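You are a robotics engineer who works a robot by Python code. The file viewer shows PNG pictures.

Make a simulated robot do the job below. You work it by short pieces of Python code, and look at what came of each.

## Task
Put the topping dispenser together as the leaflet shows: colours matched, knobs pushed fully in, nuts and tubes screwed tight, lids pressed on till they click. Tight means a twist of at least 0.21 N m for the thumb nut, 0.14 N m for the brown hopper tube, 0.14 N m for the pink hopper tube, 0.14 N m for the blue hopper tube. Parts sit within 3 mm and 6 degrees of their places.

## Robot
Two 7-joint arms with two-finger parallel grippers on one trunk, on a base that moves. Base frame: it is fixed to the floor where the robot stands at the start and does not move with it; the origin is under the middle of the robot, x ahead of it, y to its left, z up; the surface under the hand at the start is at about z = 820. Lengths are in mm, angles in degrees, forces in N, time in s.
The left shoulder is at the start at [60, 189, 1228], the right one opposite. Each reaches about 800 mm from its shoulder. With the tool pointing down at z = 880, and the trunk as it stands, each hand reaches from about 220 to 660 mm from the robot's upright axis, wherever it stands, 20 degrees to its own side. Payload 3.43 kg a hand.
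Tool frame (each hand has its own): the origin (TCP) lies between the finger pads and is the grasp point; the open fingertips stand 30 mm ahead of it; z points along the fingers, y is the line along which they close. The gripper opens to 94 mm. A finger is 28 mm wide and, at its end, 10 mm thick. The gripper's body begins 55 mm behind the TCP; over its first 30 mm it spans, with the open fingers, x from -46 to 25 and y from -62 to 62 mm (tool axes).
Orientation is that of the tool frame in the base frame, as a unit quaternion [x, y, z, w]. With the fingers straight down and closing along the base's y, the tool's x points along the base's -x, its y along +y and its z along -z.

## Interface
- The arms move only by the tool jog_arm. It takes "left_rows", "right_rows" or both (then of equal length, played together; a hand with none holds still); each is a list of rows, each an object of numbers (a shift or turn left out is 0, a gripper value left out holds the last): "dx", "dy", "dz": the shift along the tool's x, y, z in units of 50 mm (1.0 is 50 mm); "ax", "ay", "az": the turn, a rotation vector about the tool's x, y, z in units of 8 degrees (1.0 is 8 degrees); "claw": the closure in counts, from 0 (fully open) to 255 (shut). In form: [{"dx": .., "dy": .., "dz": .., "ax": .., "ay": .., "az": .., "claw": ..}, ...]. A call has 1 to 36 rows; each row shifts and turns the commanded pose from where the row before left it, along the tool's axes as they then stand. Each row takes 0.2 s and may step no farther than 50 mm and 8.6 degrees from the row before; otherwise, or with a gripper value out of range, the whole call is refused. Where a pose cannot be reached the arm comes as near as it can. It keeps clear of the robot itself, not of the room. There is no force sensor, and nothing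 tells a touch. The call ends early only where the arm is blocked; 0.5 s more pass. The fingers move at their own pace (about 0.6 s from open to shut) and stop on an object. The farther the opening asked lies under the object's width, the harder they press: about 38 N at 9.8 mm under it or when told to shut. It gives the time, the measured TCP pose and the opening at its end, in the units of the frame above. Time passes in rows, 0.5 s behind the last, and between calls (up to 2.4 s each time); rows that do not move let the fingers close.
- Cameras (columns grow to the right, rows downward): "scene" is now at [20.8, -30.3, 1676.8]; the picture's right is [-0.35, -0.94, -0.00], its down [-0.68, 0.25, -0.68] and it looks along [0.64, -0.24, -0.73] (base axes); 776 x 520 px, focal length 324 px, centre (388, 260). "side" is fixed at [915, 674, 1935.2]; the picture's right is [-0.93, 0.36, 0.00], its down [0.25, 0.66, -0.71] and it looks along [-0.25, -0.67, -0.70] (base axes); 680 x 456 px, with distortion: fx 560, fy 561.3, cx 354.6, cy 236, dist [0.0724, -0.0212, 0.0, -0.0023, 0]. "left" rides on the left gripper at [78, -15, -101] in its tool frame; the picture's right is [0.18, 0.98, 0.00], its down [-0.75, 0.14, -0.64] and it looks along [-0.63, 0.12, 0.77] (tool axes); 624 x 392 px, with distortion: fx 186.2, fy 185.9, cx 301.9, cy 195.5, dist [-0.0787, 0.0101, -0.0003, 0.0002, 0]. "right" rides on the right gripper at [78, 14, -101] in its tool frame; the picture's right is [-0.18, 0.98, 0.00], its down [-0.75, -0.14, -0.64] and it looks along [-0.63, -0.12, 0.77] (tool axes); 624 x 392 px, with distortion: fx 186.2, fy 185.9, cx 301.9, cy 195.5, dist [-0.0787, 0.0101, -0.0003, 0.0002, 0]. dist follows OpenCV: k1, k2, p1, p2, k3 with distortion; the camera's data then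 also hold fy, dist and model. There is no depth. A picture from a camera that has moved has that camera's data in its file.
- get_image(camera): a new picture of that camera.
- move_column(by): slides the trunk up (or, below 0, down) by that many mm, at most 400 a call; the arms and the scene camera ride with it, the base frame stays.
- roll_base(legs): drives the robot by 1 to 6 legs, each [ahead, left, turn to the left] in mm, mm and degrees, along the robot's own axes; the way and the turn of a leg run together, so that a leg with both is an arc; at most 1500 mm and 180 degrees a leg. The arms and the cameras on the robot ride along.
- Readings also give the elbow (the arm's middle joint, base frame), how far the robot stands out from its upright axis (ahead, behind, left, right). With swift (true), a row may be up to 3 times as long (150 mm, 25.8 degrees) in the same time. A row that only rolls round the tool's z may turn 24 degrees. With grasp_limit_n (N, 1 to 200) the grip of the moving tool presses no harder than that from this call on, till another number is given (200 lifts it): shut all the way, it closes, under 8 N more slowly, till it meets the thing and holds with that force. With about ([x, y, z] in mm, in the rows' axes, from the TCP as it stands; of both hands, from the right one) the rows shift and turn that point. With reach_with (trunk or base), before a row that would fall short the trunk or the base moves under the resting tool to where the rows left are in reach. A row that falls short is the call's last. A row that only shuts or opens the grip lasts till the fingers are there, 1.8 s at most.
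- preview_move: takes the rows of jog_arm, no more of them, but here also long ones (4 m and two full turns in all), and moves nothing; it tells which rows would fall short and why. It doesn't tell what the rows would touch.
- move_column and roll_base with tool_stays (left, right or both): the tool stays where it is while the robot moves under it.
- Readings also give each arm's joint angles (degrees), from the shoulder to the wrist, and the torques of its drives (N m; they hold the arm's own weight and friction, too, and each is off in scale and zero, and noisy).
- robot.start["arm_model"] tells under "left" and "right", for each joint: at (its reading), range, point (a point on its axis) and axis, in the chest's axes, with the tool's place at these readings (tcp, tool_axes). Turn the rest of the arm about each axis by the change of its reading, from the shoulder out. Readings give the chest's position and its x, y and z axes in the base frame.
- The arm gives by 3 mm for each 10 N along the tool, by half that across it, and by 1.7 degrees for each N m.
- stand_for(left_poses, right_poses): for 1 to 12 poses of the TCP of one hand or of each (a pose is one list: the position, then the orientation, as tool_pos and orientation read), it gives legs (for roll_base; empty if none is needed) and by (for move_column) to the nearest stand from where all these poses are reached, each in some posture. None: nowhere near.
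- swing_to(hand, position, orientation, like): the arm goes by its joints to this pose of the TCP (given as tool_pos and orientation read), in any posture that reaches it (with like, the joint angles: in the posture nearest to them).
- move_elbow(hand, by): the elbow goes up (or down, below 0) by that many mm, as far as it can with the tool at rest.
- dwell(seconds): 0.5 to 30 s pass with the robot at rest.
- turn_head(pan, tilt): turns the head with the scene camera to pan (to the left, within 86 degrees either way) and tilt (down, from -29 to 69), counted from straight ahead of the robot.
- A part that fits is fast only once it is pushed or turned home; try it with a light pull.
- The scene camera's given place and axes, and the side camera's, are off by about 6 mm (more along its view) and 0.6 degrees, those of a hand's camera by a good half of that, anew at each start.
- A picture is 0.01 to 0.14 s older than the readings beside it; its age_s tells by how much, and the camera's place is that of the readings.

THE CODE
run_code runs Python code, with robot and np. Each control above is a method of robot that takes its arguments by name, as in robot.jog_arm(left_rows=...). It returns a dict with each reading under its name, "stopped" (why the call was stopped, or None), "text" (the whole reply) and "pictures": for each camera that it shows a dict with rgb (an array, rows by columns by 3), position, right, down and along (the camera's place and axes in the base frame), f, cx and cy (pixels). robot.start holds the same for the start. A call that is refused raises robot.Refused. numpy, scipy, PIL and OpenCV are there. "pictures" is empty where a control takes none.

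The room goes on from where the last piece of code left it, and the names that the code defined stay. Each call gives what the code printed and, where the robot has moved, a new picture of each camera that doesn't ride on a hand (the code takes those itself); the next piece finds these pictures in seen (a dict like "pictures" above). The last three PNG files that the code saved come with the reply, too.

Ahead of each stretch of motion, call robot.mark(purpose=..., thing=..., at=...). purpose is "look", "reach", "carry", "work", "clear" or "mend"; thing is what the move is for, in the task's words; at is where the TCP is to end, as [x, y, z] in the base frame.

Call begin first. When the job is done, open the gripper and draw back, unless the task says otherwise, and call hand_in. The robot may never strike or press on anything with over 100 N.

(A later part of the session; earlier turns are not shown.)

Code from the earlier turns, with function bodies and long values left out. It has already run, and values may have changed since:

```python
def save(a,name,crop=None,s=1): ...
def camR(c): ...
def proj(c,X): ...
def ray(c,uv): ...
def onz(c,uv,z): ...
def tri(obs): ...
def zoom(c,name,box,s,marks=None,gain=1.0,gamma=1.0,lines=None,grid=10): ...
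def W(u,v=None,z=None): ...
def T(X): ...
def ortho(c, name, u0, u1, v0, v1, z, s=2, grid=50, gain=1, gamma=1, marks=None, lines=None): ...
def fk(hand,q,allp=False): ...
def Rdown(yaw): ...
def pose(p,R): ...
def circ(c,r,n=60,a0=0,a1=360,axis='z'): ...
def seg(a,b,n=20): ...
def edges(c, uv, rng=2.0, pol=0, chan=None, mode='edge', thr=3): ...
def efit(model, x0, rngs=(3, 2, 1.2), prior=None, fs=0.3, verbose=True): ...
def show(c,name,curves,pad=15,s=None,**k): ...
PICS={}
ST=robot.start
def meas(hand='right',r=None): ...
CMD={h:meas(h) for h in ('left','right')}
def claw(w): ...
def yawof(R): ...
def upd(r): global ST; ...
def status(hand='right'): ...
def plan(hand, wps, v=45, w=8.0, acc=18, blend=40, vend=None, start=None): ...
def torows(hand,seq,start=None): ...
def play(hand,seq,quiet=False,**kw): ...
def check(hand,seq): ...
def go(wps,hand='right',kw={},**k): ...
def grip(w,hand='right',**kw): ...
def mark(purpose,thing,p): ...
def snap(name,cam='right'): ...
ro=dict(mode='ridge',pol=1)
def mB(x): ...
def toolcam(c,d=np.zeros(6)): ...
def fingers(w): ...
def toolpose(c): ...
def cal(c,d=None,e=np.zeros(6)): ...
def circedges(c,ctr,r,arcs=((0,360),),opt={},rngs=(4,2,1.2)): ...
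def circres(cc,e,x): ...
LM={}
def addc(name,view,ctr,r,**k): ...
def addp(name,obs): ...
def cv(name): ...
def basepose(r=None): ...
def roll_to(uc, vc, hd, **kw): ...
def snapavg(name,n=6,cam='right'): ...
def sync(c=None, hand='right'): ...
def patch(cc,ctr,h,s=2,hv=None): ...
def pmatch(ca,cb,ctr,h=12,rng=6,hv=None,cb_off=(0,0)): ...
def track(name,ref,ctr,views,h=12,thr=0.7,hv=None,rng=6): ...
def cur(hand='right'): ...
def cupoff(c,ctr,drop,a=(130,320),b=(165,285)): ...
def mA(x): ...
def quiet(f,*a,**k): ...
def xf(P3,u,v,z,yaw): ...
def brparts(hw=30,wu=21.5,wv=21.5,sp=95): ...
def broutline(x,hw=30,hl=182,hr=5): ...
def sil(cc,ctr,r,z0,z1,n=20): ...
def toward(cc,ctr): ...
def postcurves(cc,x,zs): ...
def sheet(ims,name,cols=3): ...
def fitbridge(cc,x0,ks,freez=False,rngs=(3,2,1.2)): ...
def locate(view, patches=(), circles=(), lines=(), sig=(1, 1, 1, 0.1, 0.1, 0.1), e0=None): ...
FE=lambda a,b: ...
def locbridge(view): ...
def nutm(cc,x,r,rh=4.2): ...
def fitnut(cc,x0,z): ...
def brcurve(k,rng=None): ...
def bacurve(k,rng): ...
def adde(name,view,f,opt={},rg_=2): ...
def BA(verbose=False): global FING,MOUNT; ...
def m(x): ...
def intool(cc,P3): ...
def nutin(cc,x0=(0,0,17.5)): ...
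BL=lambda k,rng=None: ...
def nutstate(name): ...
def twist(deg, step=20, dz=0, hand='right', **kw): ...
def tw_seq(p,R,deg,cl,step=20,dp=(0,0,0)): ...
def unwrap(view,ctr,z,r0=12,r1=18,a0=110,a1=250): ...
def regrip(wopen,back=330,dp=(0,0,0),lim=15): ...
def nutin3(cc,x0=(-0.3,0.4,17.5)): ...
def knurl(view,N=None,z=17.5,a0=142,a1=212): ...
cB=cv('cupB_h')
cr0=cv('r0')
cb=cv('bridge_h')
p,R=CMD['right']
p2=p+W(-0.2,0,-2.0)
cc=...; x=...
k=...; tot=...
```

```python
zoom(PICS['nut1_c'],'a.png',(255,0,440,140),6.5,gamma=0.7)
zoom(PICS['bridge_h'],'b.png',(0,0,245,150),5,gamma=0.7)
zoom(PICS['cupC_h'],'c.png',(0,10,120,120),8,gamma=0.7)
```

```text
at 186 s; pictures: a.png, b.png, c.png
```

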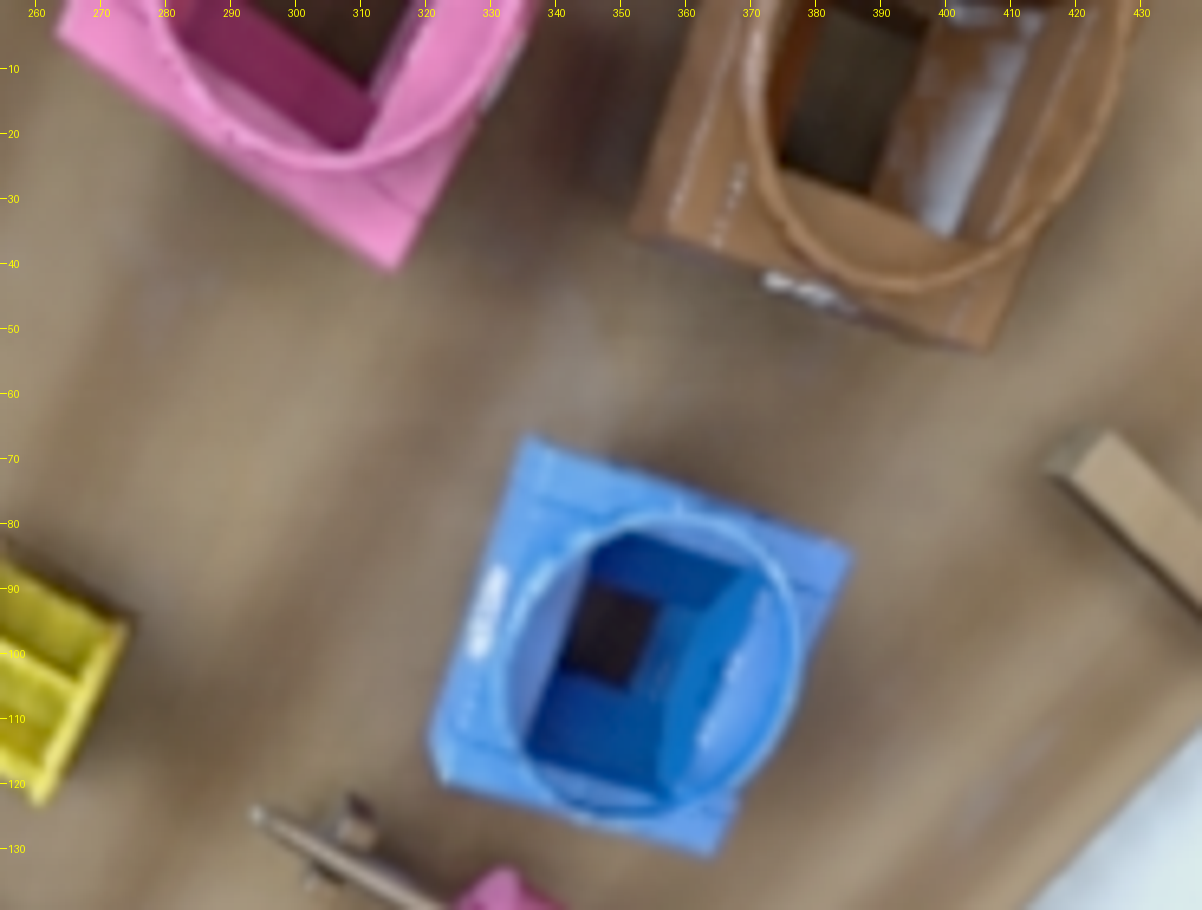

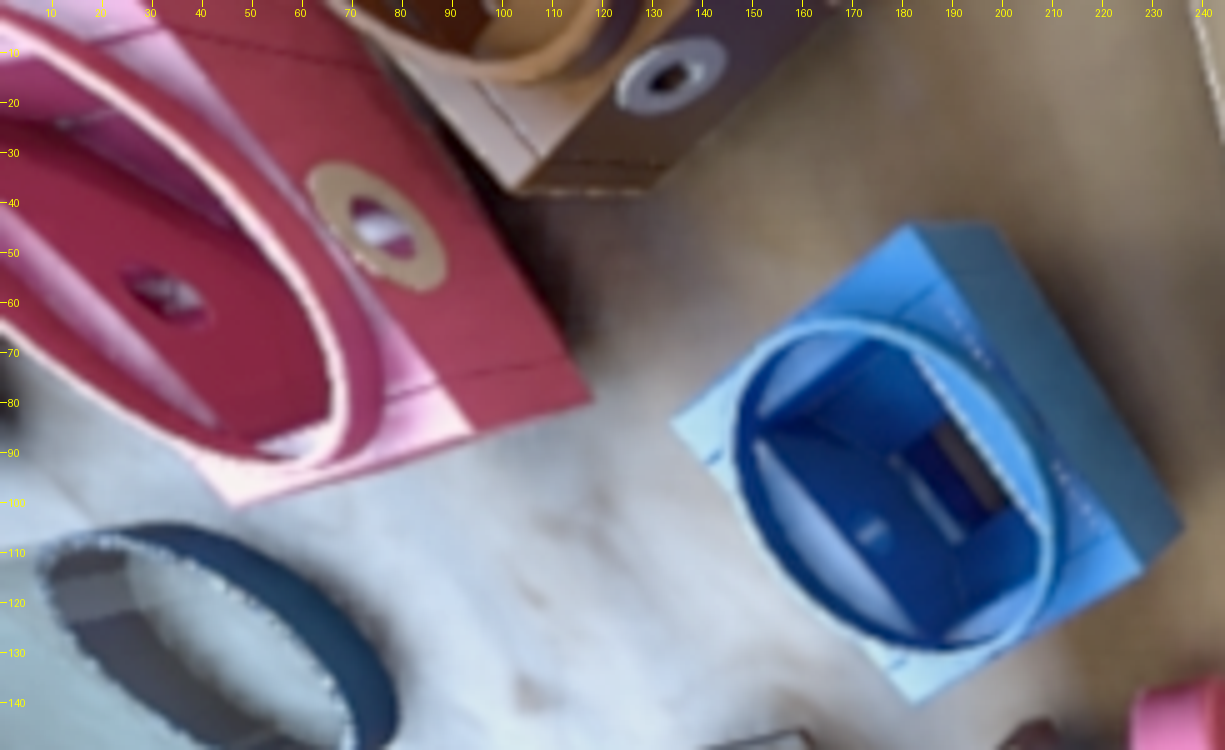

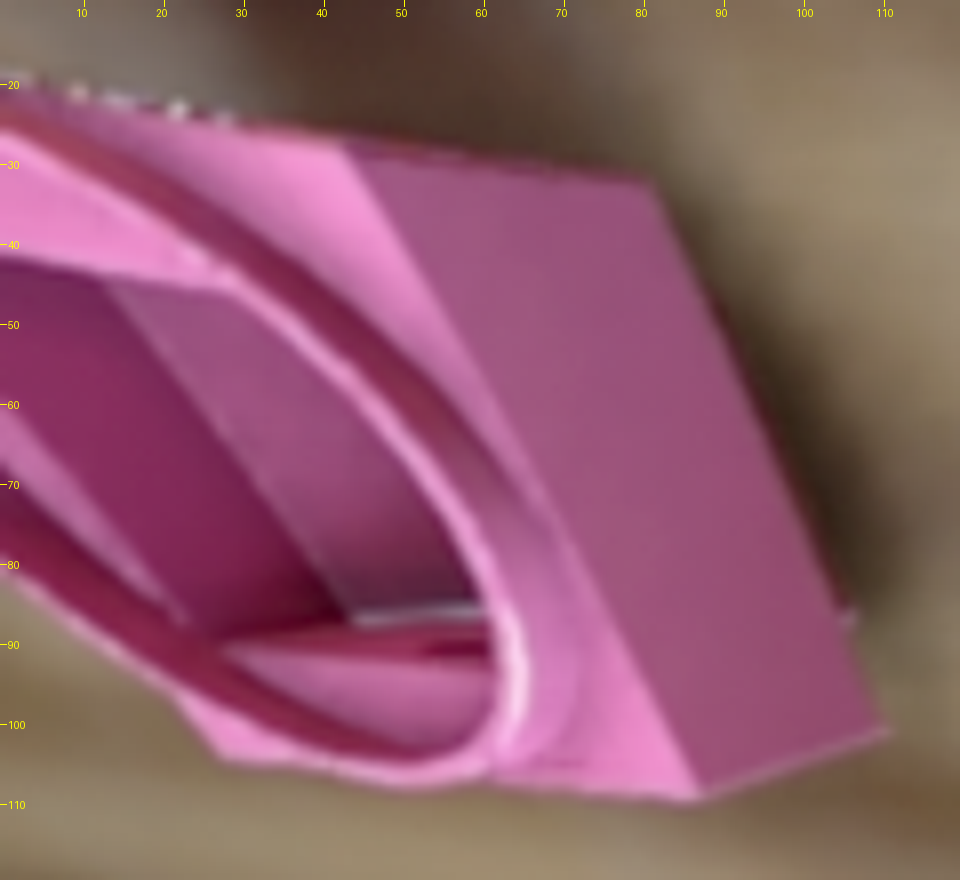

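```python
HG=dict(ha=27.,hb=28.,H=30.,rc=26.3,hc=6.,ca=16.5,cb=21.)
def hcurves(g=None):
    g=g or HG; a,b,H=g['ha'],g['hb'],g['H']; o={}
    for nm,z in (('t',0),('b',-H)):
        o[nm+'F']=seg((-a,-b+2,z),(-a,b-2,z),14); o[nm+'K']=seg((a,-b+2,z),(a,b-2,z),14)
        o[nm+'R']=seg((-a+2,-b,z),(a-2,-b,z),14); o[nm+'L']=seg((-a+2,b,z),(a-2,b,z),14)
    for nm,sa,sb in (('FR',-1,-1),('FL',-1,1),('KR',1,-1),('KL',1,1)): o['v'+nm]=seg((sa*a,sb*b,-2),(sa*a,sb*b,-H+2),8)
    o['col']=circ((0,0,g['hc']),g['rc'],50)
    ca,cb_=g['ca'],g['cb']
    o['cF']=seg((-ca,-15,0),(-ca,15,0),10); o['cK']=seg((ca,-15,0),(ca,15,0),10); o['cR']=seg((-11,-cb_,0),(11,-cb_,0),8); o['cL']=seg((-11,cb_,0),(11,cb_,0),8)
    return o
def hvis(cc,x,g=None):
    # silhouette edges of the box, and the collar's rim
    g=g or HG; q=xf(T(cc['position'])-x[:3],0,0,0,-x[3])
    vis={'F':q[0]<-g['ha']-3,'K':q[0]>g['ha']+3,'R':q[1]<-g['hb']-3,'L':q[1]>g['hb']+3}
    ks=[]
    for f in 'FKRL':
        if vis[f]: ks.append('b'+f)
    for nm in ('FR','FL','KR','KL'):
        if vis[nm[0]]!=vis[nm[1]]: ks.append('v'+nm)
    return ks,vis
def hmodel(cc,x,g=None,only=None,col=True):
    o=hcurves(g); ks,vis=hvis(cc,x,g); L_=[(cc,xf(o[k],*x[:4]),{}) for k in ks if only is None or k in only]
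    for f in 'FKRL':
        if not vis[f] and (only is None or 't'+f in only): L_+=[(cc,xf(o['t'+f][:3],*x[:4]),{}),(cc,xf(o['t'+f][-3:],*x[:4]),{})]
    if col: L_.append((cc,xf(o['col'],*x[:4]),ro))
    return L_
def hshow(cc,x,name=None,**k):
    o=hcurves(); ks,vis=hvis(cc,x)
    return show(cc,name,[xf(o[k_],*x[:4]) for k_ in ks+['tF','tK','tR','tL','col','cF','cK','cR','cL']],gamma=0.7,**k)
cn1=cv('nut1_c'); cCh=cv('cupC_h'); cn1h=cv('nut1_h')
x0=np.array([534.5,-62,873,192.])
keys=['ha','hb','H','rc','hc']
def m(x):
    g=dict(HG); g.update(dict(zip(keys,x[4:]))); L_=[]
    for cc in (cn1,cb,cB):
        o=hcurves(g); ks,vis=hvis(cc,x0)
        L_+=[(cc,xf(o[k],*x[:4]),{}) for k in ks]+[(cc,xf(o['col'],*x[:4]),ro)]
        for f in 'FKRL':
            if not vis[f]: L_+=[(cc,xf(o['t'+f][:3],*x[:4]),{}),(cc,xf(o['t'+f][-3:],*x[:4]),{})]
    return L_
x,E=efit(m,np.r_[x0,[HG[k] for k in keys]],rngs=(4,3,2,1.2))
HG.update(dict(zip(keys,x[4:]))); xHb=x[:4]
sheet([hshow(cc,xHb,s=5,pad=6,grid=0) for cc in (cn1,cb,cB,cr0)],'a.png',2)
```

```text
fit [535.3  -60.58 873.53 192.72  27.89  27.84  28.9   25.67   6.58] n 304 rms 0.35 med 0.20
at 186 s; pictures: a.png
```

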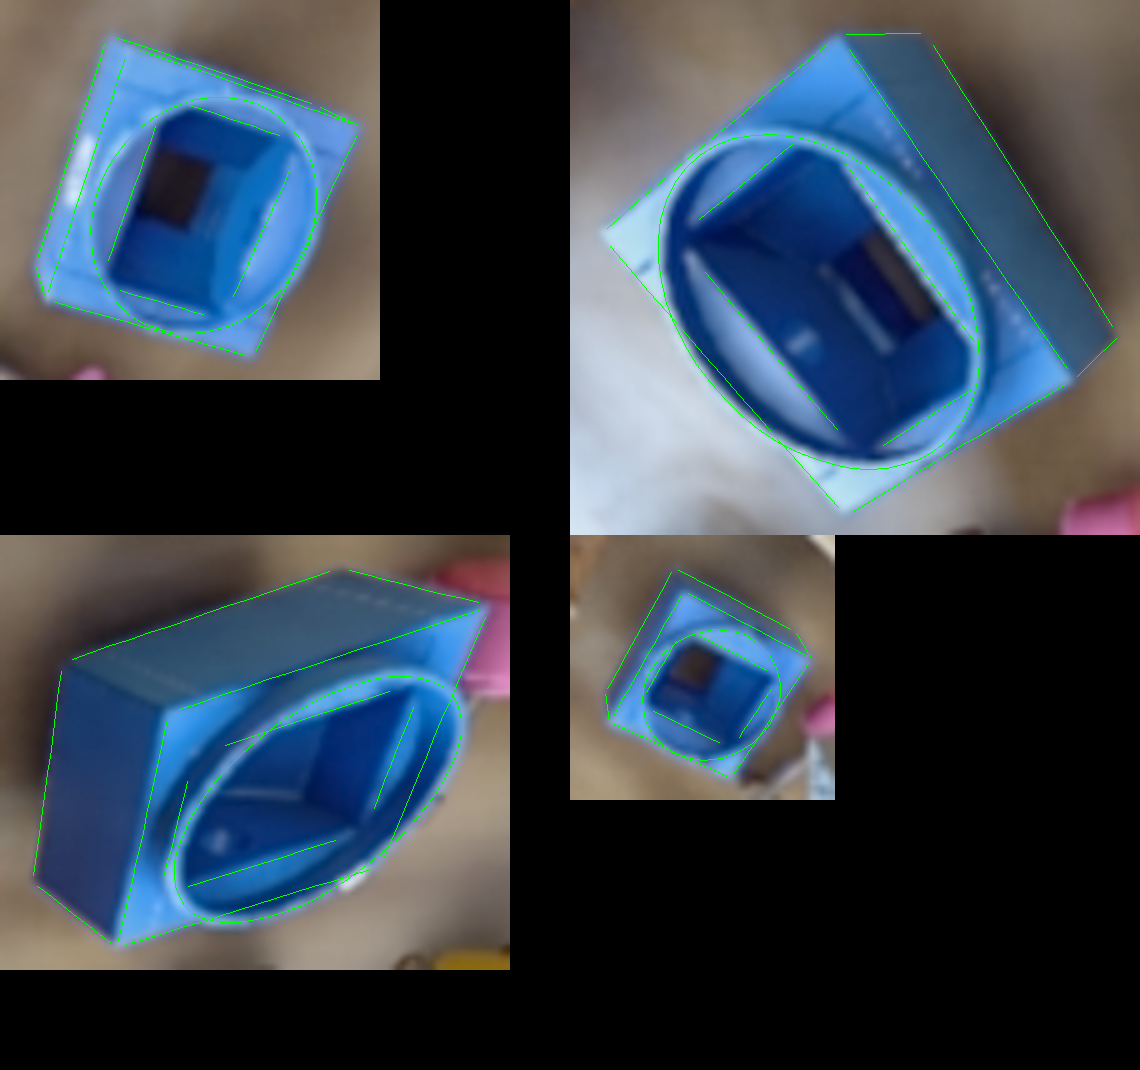

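```python
HG.update(ha=27.9,hb=27.9,H=29.2,rc=25.7,hc=6.5)
def hfit(cams,x0,rngs=(4,3,2,1.2),only=None,zp=0.5):
    x0=np.array(x0,float)
    def m(x):
        L_=[]
        for cc in cams:
            o=hcurves(); ks,vis=hvis(cc,x0); ok=lambda k: only is None or k in only
            L_+=[(cc,xf(o[k],*x[:4]),{}) for k in ks if ok(k)]+[(cc,xf(o['col'],*x[:4]),ro)]
            for f in 'FKRL':
                if not vis[f] and ok('t'+f): L_+=[(cc,xf(o['t'+f][:3],*x[:4]),{}),(cc,xf(o['t'+f][-3:],*x[:4]),{})]
        return L_
    x,E=efit(m,x0,rngs=rngs,prior=[20,20,zp,10]); return x
xHp=hfit([cr0,cB,cCh],[631,-120,873.5,-3]); xHr=hfit([cr0,cB,cv('cupA_h2')],[549,-147,873.5,-79])
sheet([hshow(cc,x_,s=5,pad=6,grid=0) for cc,x_ in ((cr0,xHp),(cB,xHp),(cr0,xHr),(cB,xHr))],'a.png',2)
mark('clear','thumb nut',(458,693,1030))
p0=cur()
play('right',[(CMD['right'][0],CMD['right'][1],claw(46))]*2,quiet=True)
go([(p0+[0,0,45],),((462,545,1040),0,60)],blend=20,vend=25)
c=snapavg('br_front',6); save(c,'b.png',None,2)
mark('reach','pink housing',(xHp[0],xHp[1],880))
seq=plan('right',[((540,150,1000),xHp[3],68),((xHp[0]-8,xHp[1]+10,975),xHp[3],68),((xHp[0],xHp[1],935),xHp[3],68)],blend=[80,25])
print(len(seq),check('right',seq))
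play('right',seq)
c=snapavg('hp_h',6); cc=cal(c); x=hfit([cc],xHp); print(T(cc['tool'][0]),yawof(cc['tool'][1])); hshow(cc,x,'c.png',pad=40)
```

```text
fit [ 631.37 -119.7   873.24   -3.02] n 255 rms 0.46 med 0.27
fit [ 549.29 -147.77  873.44  -76.54] n 293 rms 0.47 med 0.23
t 189.4 right tcp [ 459.86  542.18 1040.4 ] yaw 0.07 err [-2.14 -2.82  0.4 ] roterr [-0.05  0.1   0.07] w 60.5 stop None
   q [16.8, 23.7, 28.8, 92.9, 0.3, 34.6, 55.2] tau [-0.56, -11.15, -8.94, -4.4, -0.13, -0.01, 0.1]
19 every row is in reach
t 194.1 right tcp [ 629.87 -121.59  934.8 ] yaw -2.95 err [-1.5  -1.89 -0.2 ] roterr [0.12 0.3  0.07] w 67.7 stop None
   q [113.1, 60.3, 18.0, 56.0, -0.1, 45.9, -37.9] tau [-0.78, -16.66, -9.73, -4.55, -0.06, -0.14, 0.11]
fit [ 630.63 -119.68  873.52   -3.06] n 101 rms 0.20 med 0.11
[ 630.48 -121.67  934.58] -3.0065930422283054
at 194 s; pictures: scene, side, a.png, b.png, c.png
```

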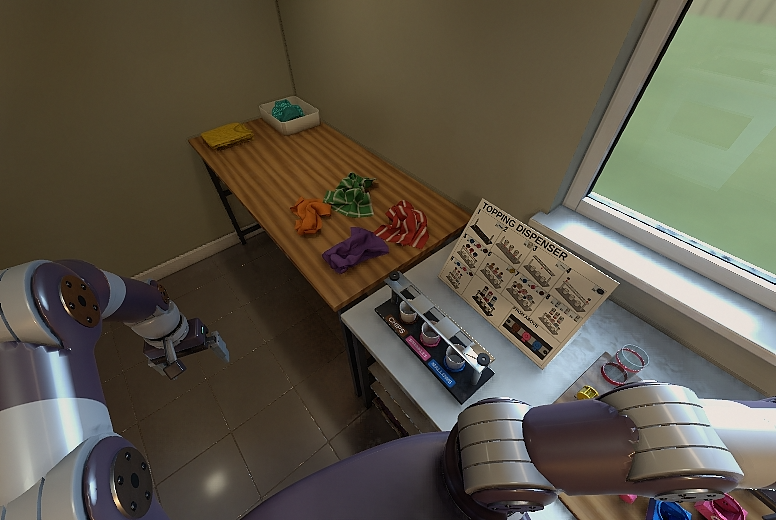

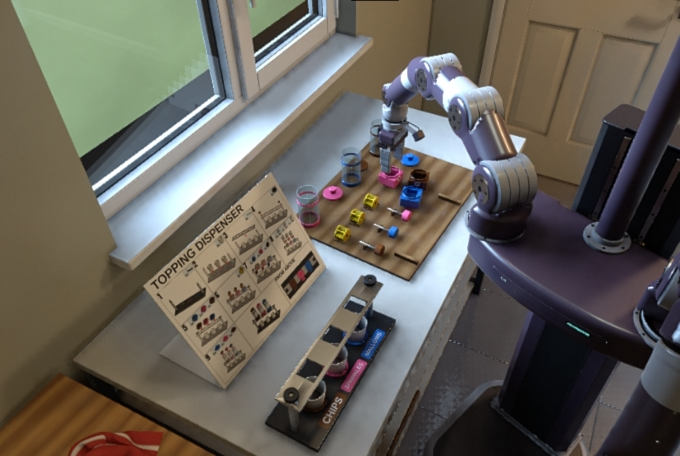

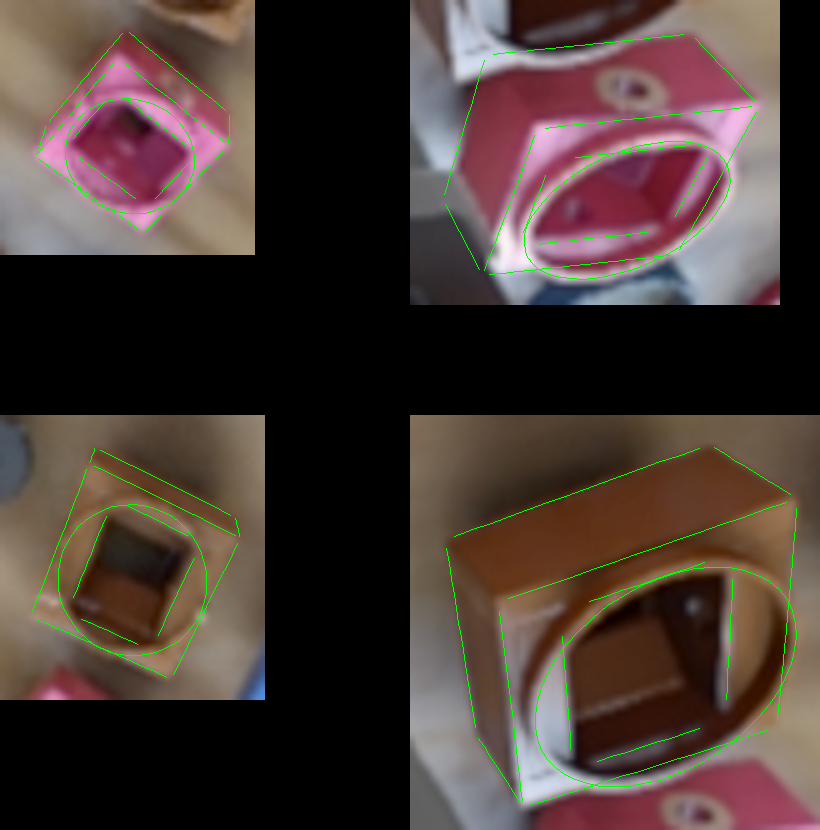

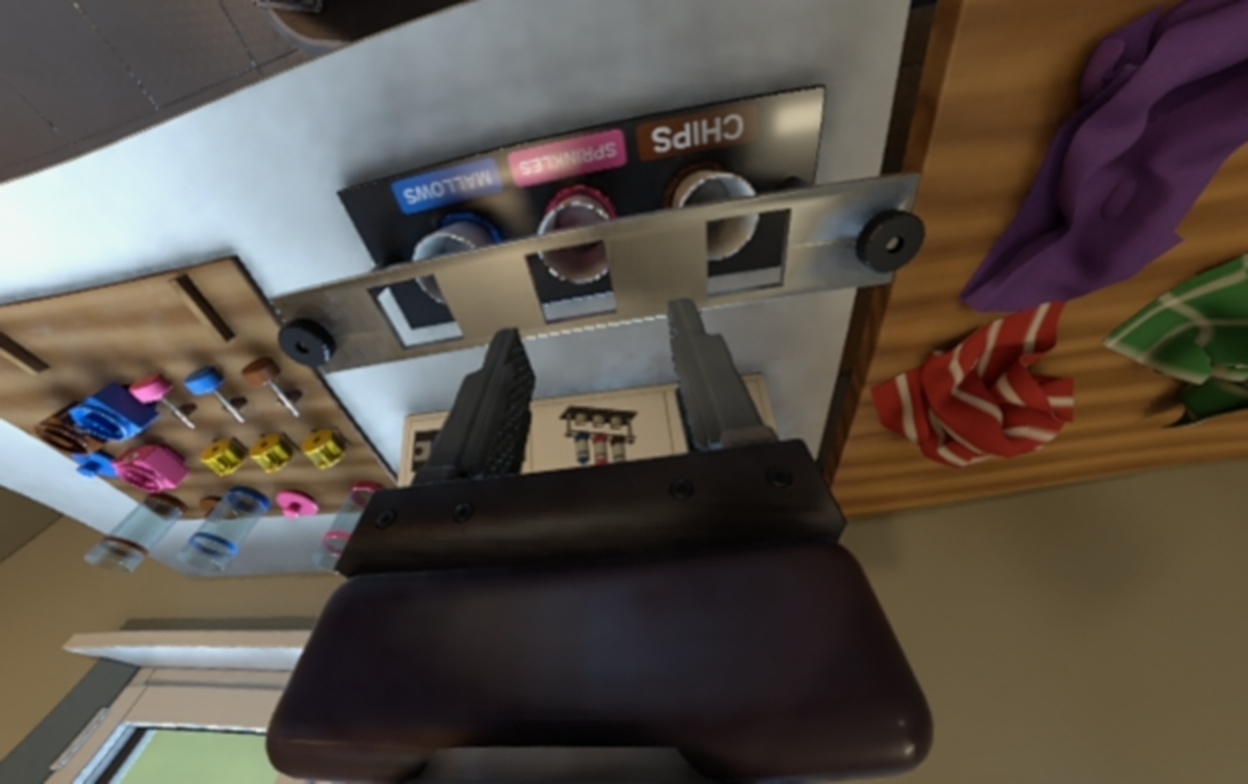

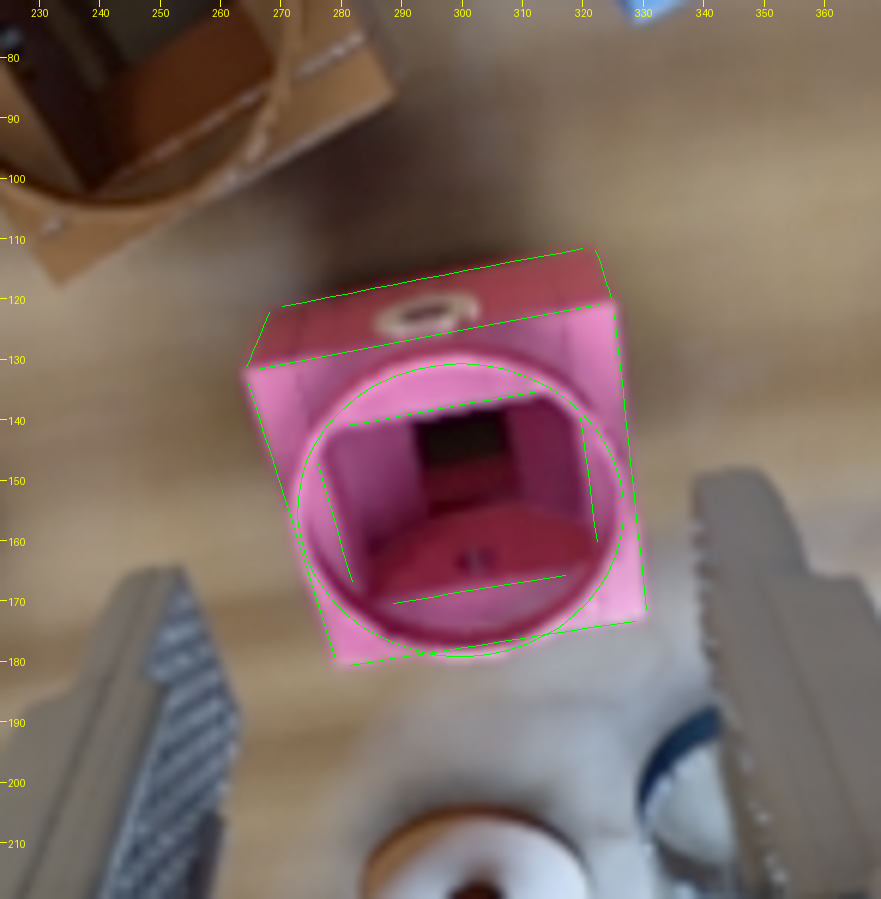

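```python
CMD['right']=(CMD['right'][0]+W(-1.3,-1.8,0),CMD['right'][1])
def grasp_housing(view,x,dzg=6.5,wopen=None,lim=25):
    cc=cv(view); p=T(cc['tool'][0]); d=np.r_[x[:2]-p[:2],x[2]+dzg-p[2]]
    dy=(x[3]-yawof(cc['tool'][1])+45)%90-45
    p0=cur(); yw=yawof(CMD['right'][1])+dy
    seq=plan('right',[(p0+d+[0,0,32],yw,wopen),(p0+d,yw,wopen)],blend=10,vend=8)
    play('right',seq+[(seq[-1][0],seq[-1][1],255)],grasp_limit_n=lim)
grasp_housing('hp_h',x)
c=snapavg('hp_g',4); cc=cal(c); xg=hfit([cc],x,only=['bF','tK']); p=T(cc['tool'][0]); print(p,yawof(cc['tool'][1]),xg[:3]-p); hshow(cc,xg,'a.png',pad=30,s=6)
mark('carry','pink housing',(459,529.3,987))
p0=cur()
seq=plan('right',[(p0+[0,0,80],),((540,150,1030),0),((460,480,1045),-0.3),((459,529.3,1025),-0.3),((459,529.3,1008),-0.3)],blend=[35,80,25,8],vend=8)
print(len(seq),check('right',seq))
play('right',seq)
c=snapavg('hp_l',6); save(c,'b.png',None,2)
```

```text
t 196.4 right tcp [ 630.22 -118.59  880.1 ] yaw -2.95 err [ 0.    0.93 -0.34] roterr [0.02 0.26 0.12] w 55.3 stop None
   q [112.8, 68.5, 17.8, 51.1, -0.2, 42.7, -37.5] tau [-0.31, -16.64, -9.68, -4.61, -0.07, -0.19, 0.08]
fit [ 630.79 -118.93  874.08   -2.64] n 71 rms 0.31 med 0.19
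[ 630.34 -119.47  880.58] -2.9660493224214095 [ 0.45  0.53 -6.5 ]
22 every row is in reach
t 201.7 right tcp [ 458.74  530.19 1006.3 ] yaw -0.34 err [-0.26  0.89 -1.7 ] roterr [ 0.06  0.15 -0.04] w 55.3 stop None
   q [17.6, 24.1, 32.8, 93.4, 0.2, 29.7, 54.8] tau [-0.14, -11.93, -8.66, -3.8, -0.06, -0.06, 0.08]
at 202 s; pictures: scene, side, a.png, b.png
```

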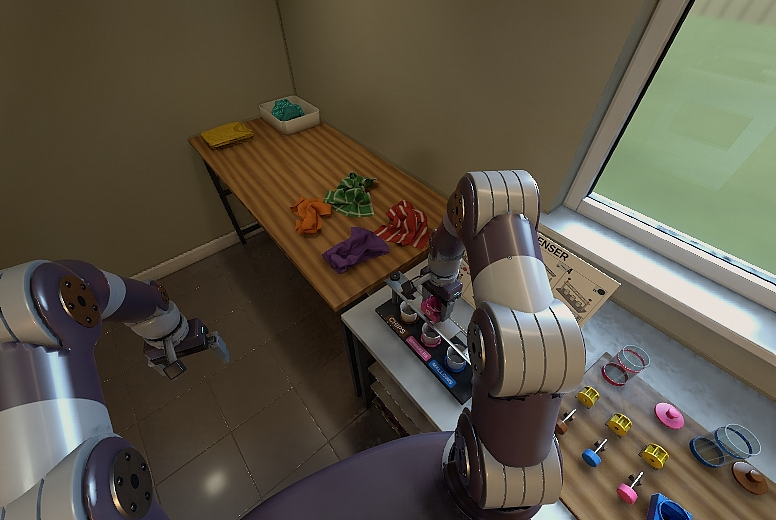

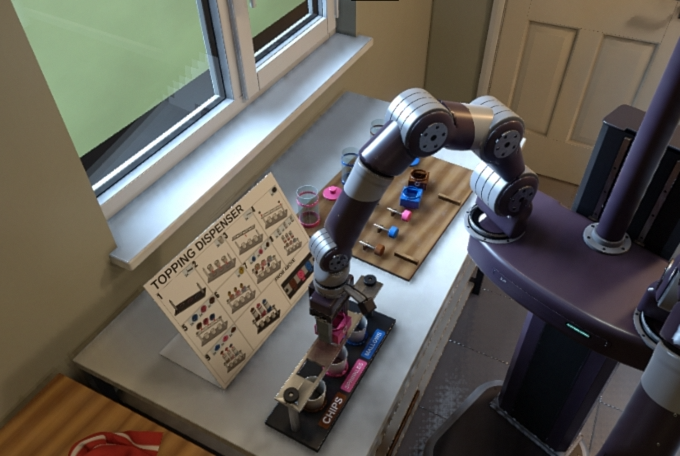

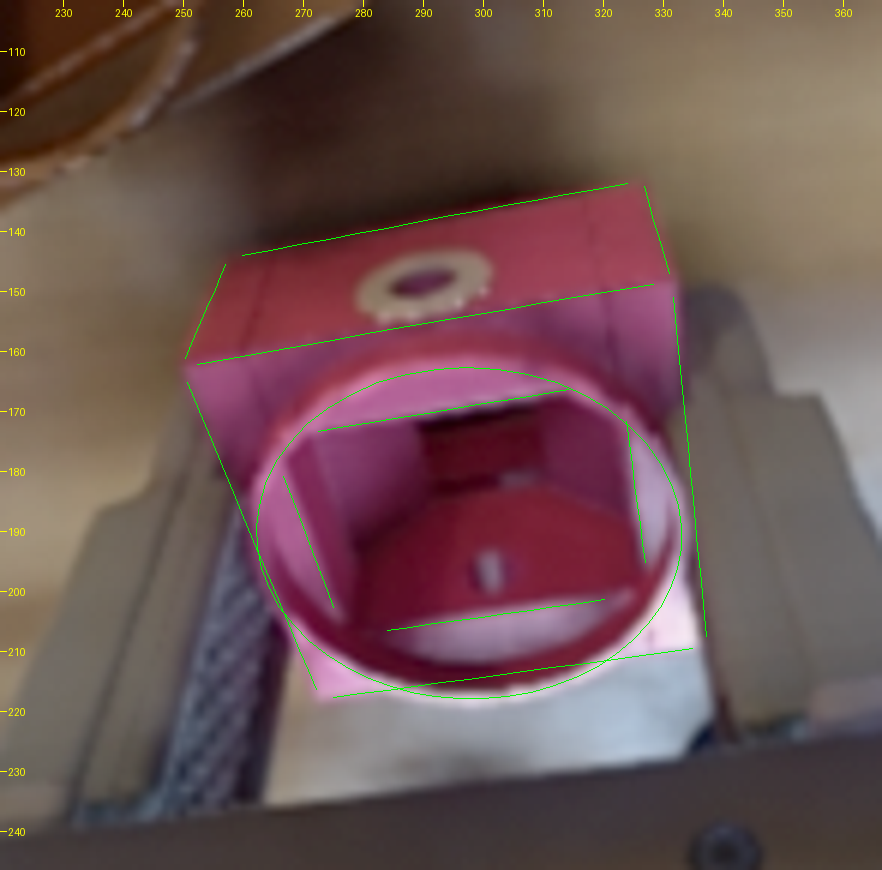

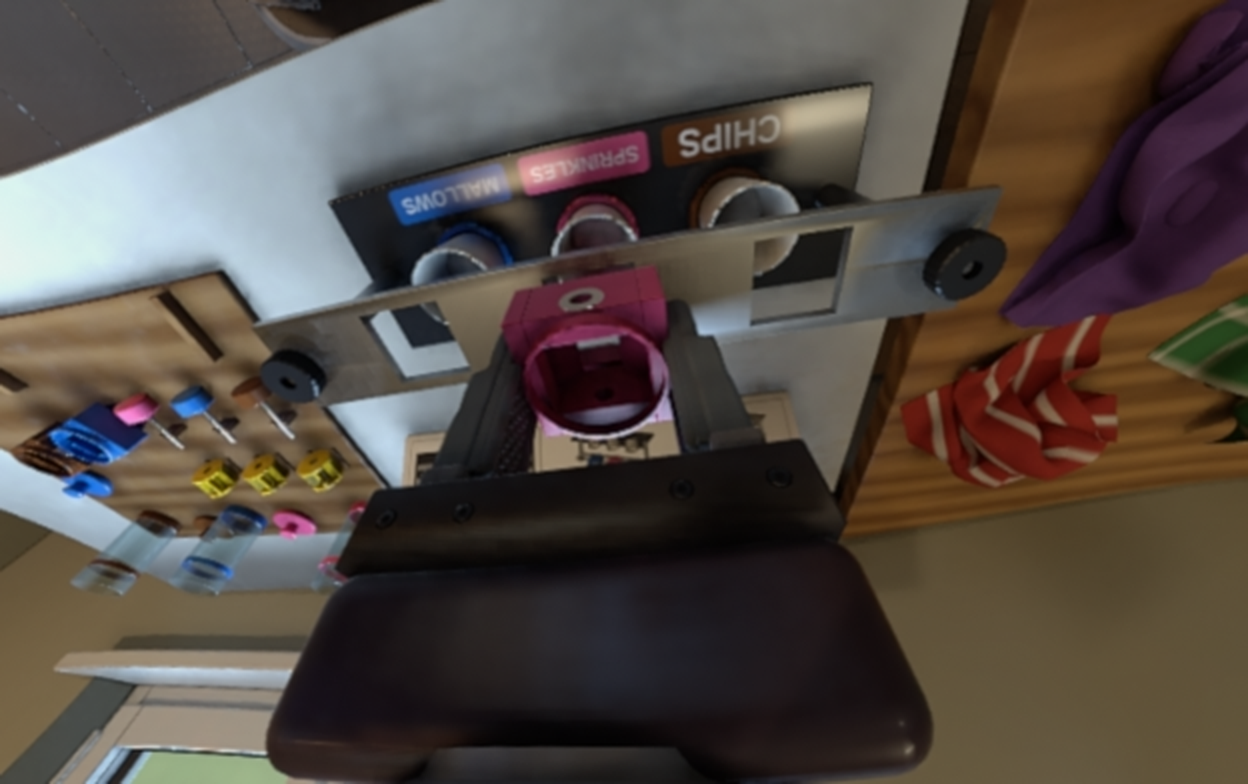

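```python
def fitbr(cc,ks,zp=0.7):
    b=LM['bridge']
    def m(x): return [(cc,(brcurve(*k) if isinstance(k,tuple) else brcurve(k))(np.r_[x,b[4:]]),{}) for k in ks]
    x,E=efit(m,b[:4],rngs=(2.5,1.5,1),prior=[5,5,zp,1]); return x
def brlines(x,ks): return [(brcurve(*k) if isinstance(k,tuple) else brcurve(k))(np.r_[x,LM['bridge'][4:]]) for k in ks]
cf=cv('br_front'); xb1=fitbr(cf,['w0L','w0F','w1F','w1R','w1L','w2R','w2F',('eB',(-140,-70)),('eB',(70,150))])
cc=cv('hp_l'); ks=['w0L','w0F','w2R','w2F',('eB',(-140,-80)),('eB',(80,150))]
xb2=fitbr(cc,ks); p=T(cc['tool'][0])
xh=hfit([cc],np.r_[p+[0.4,0.4,-6.5],yawof(cc['tool'][1])],only=['bF','tK','vFR','vFL'])
print('tool',p,yawof(cc['tool'][1]),'bridge-housing',xb2-xh)
o=hcurves()
zoom(cc,'a.png',(170,100,440,230),4.6,gamma=0.7,lines=[proj(cc,W(P3)) for P3 in brlines(xb2,ks)+[xf(o[k],*xh) for k in ('bF','tF','tK','col','vFR','vFL')]])
```

```text
fit [458.6  529.33 950.19  -0.05] n 124 rms 0.36 med 0.19
fit [458.49 530.15 949.19  -0.09] n 89 rms 0.30 med 0.10
fit [459.52 530.76 999.59  -0.23] n 87 rms 0.28 med 0.17
tool [ 459.03  530.22 1006.  ] -0.32539012012837165 bridge-housing [ -1.02  -0.61 -50.4    0.14]
at 202 s; pictures: a.png
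```

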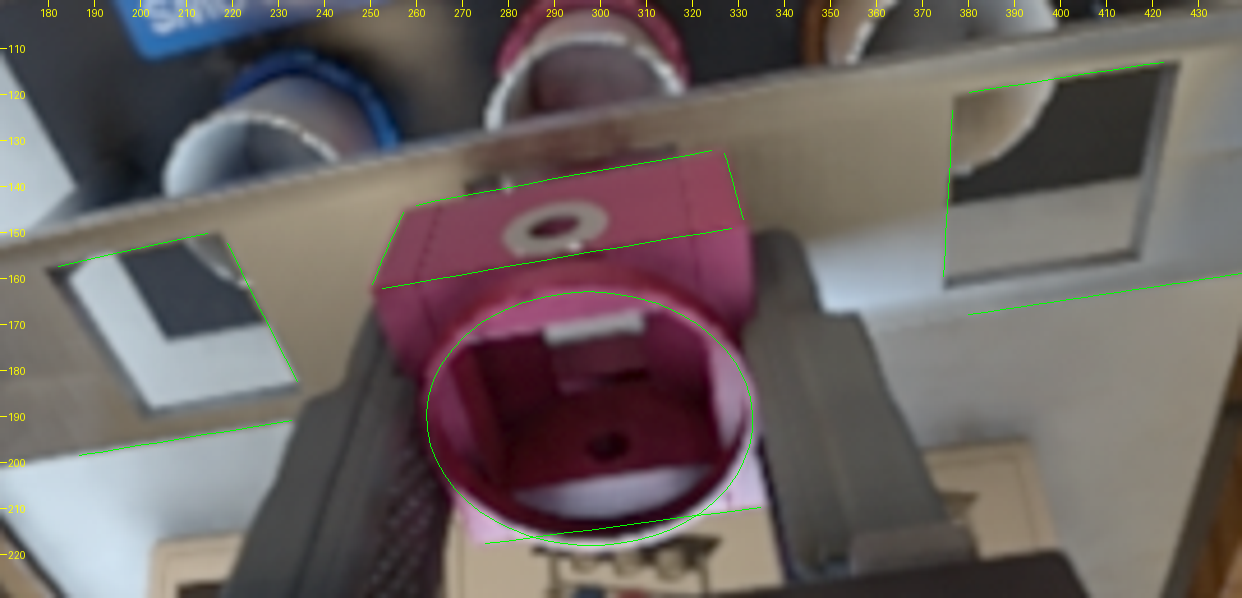

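```python
def hcheck(name,ks):
    c=snapavg(name,4); cc=cv(name); xb_=quiet(fitbr,cc,ks); p=T(cc['tool'][0])
    xh=quiet(hfit,[cc],np.r_[p+[0.4,0.4,-6.5],yawof(cc['tool'][1])],only=['bF','tK','vFR','vFL'])
    print('tool',p,'housing-tool',xh[:3]-p,'bridge',xb_,'bridge-housing',xb_-xh); return xb_,xh
p0=cur(); yw=yawof(CMD['right'][1])+0.1
go([(p0+[-1.2,-0.6,-4],yw),(p0+[-1.2,-0.6,-11],yw)],acc=4,vend=3,blend=1.5)
xb_,xh=hcheck('hp_1',ks)
```

```text
t 202.8 right tcp [457.14 529.72 997.8 ] yaw -0.34 err [-0.66  1.02  0.8 ] roterr [-0.05  0.1  -0.14] w 55.3 stop None
   q [17.5, 25.2, 33.4, 93.1, 0.1, 28.3, 54.9] tau [-0.42, -11.96, -8.65, -3.64, -0.06, -0.15, 0.1]
tool [457.55 529.96 997.39] housing-tool [ 0.55  0.56 -6.46] bridge [458.28 530.67 950.52  -0.14] bridge-housing [  0.18   0.15 -40.41  -0.03]
at 203 s; pictures: scene, side
```

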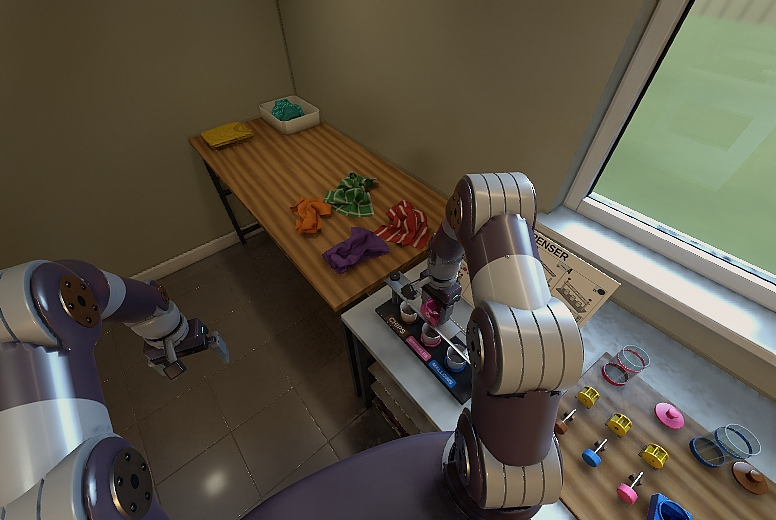

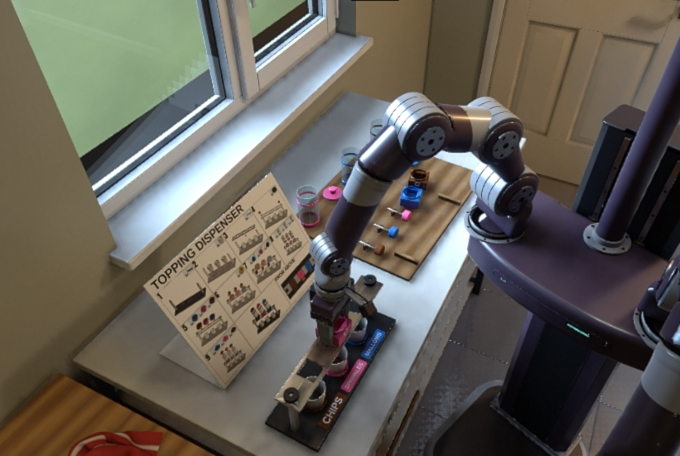

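```python
mark('work','pink housing',(458.5,529.5,986))
go([(cur()+[0.1,0.1,-13.5],)],acc=4,vend=2.5)
xb_,xh=hcheck('hp_2',ks)
zoom(PICS['hp_2'],'a.png',(170,100,440,230),4.6,gamma=0.7)
```

```text
t 203.8 right tcp [458.97 528.93 984.8 ] yaw -0.34 err [1.07 0.13 1.3 ] roterr [ 0.11  0.3  -0.14] w 55.3 stop None
   q [17.7, 26.8, 34.1, 92.3, 0.5, 26.8, 54.4] tau [-0.38, -10.16, -7.69, -3.29, 0.02, -0.07, 0.07]
tool [459.23 529.21 984.94] housing-tool [ 0.47  0.62 -6.43] bridge [459.5  529.89 950.02  -0.12] bridge-housing [ -0.2    0.05 -28.49   0.4 ]
at 204 s; pictures: scene, side, a.png
```

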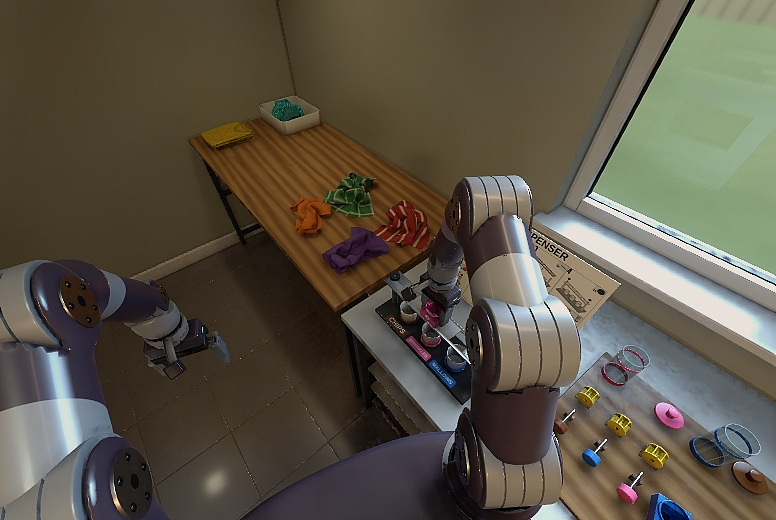

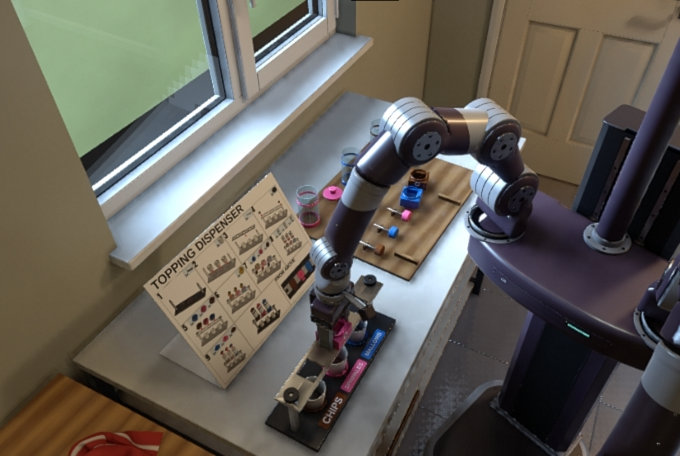

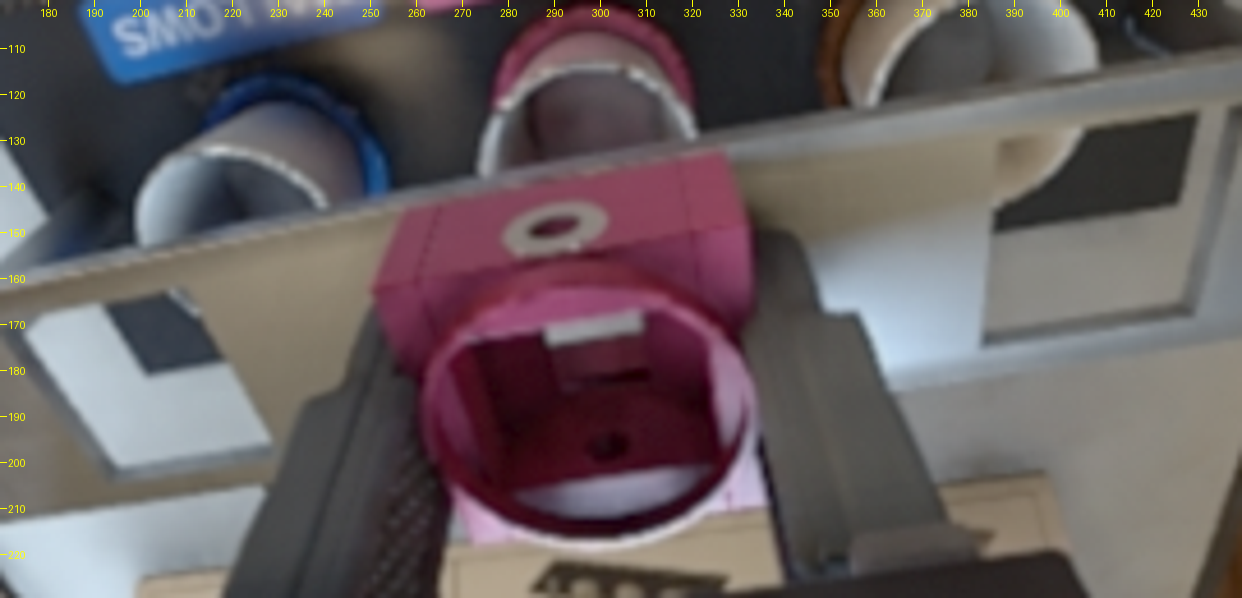

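```python
p0=cur(); R=CMD['right'][1]
play('right',[(W(p0+[0,0,-2]),R,255),(W(p0+[0,0,-3.5]),R,255)])
xb_,xh=hcheck('hp_3',ks)
play('right',[(W(p0+[0,0,0]),R,255),(W(p0+[0,0,3.8]),R,255)])
xb_,xh=hcheck('hp_4',ks)
```

```text
t 204.5 right tcp [458.97 528.93 984.8 ] yaw -0.29 err [1.07 0.13 4.8 ] roterr [ 0.11  0.3  -0.09] w 55.3 stop None
   q [17.8, 27.2, 34.0, 91.9, 0.8, 27.0, 54.0] tau [-0.27, -7.4, -5.42, -2.65, 0.05, -0.43, 0.01]
tool [459.28 529.2  984.95] housing-tool [ 0.46  0.61 -6.45] bridge [459.49 529.77 950.15  -0.1 ] bridge-housing [ -0.24  -0.04 -28.35   0.13]
t 205.2 right tcp [458.78 530.55 986.6 ] yaw -0.29 err [ 0.88  1.75 -0.7 ] roterr [-0.1  -0.05 -0.09] w 55.3 stop None
   q [17.5, 26.5, 34.0, 92.4, 0.1, 27.1, 54.9] tau [-0.29, -12.29, -8.65, -3.39, -0.1, -0.05, 0.1]
tool [458.09 529.89 986.35] housing-tool [ 0.31  0.56 -6.28] bridge [458.24 529.96 949.91  -0.15] bridge-housing [ -0.16  -0.49 -30.16   0.79]
at 205 s; pictures: scene, side
```

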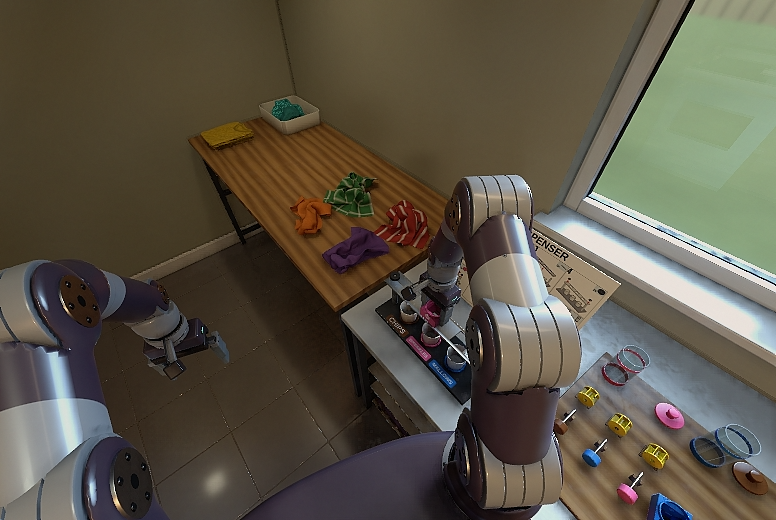

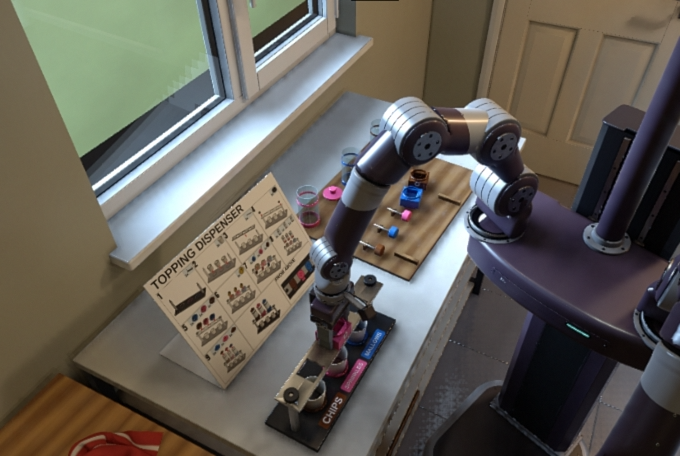

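```python
def release(w,n=2,**kw): return play('right',[(CMD['right'][0],CMD['right'][1],claw(w))]*n,quiet=True,**kw)
play('right',[(W(p0+[0,0,0.3]),R,255)]*2,quiet=True)
mark('clear','pink housing',(459,529,1040))
release(68)
go([(p0+[0,0,60],)],vend=25)
c=snapavg('hp_done',6); save(c,'a.png',None,2)
mark('reach','brown housing',(xHr[0],xHr[1],880))
seq=plan('right',[((490,300,1035),-25),((xHr[0]-5,xHr[1]+25,975),xHr[3],68),((xHr[0],xHr[1],935),xHr[3],68)],blend=[80,25])
print(len(seq),check('right',seq))
play('right',seq)
c=snapavg('hr_h',6); cc=cal(c); x=hfit([cc],xHr); print(T(cc['tool'][0]),yawof(cc['tool'][1])); hshow(cc,x,'c.png',pad=40)
```

```text
t 207.7 right tcp [ 456.64  529.76 1042.2 ] yaw -0.34 err [-1.26  0.96 -1.3 ] roterr [ 0.01  0.26 -0.14] w 68.1 stop None
   q [17.6, 19.7, 30.6, 95.1, 0.4, 34.6, 54.6] tau [-0.55, -10.51, -8.78, -4.29, -0.03, -0.01, 0.09]
18 every row is in reach
t 212.3 right tcp [ 549.89 -147.03  936.1 ] yaw -76.39 err [0.6  0.74 1.1 ] roterr [0.17 0.2  0.15] w 68.1 stop None
   q [121.7, 51.1, 24.6, 66.2, 0.0, 38.2, 26.9] tau [-0.41, -15.43, -9.39, -4.17, -0.07, -0.12, 0.08]
fit [ 549.84 -148.61  873.75  -76.66] n 94 rms 0.34 med 0.19
[ 549.99 -147.54  936.51] -76.40829643246093
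at 212 s; pictures: scene, side, a.png, c.png
```

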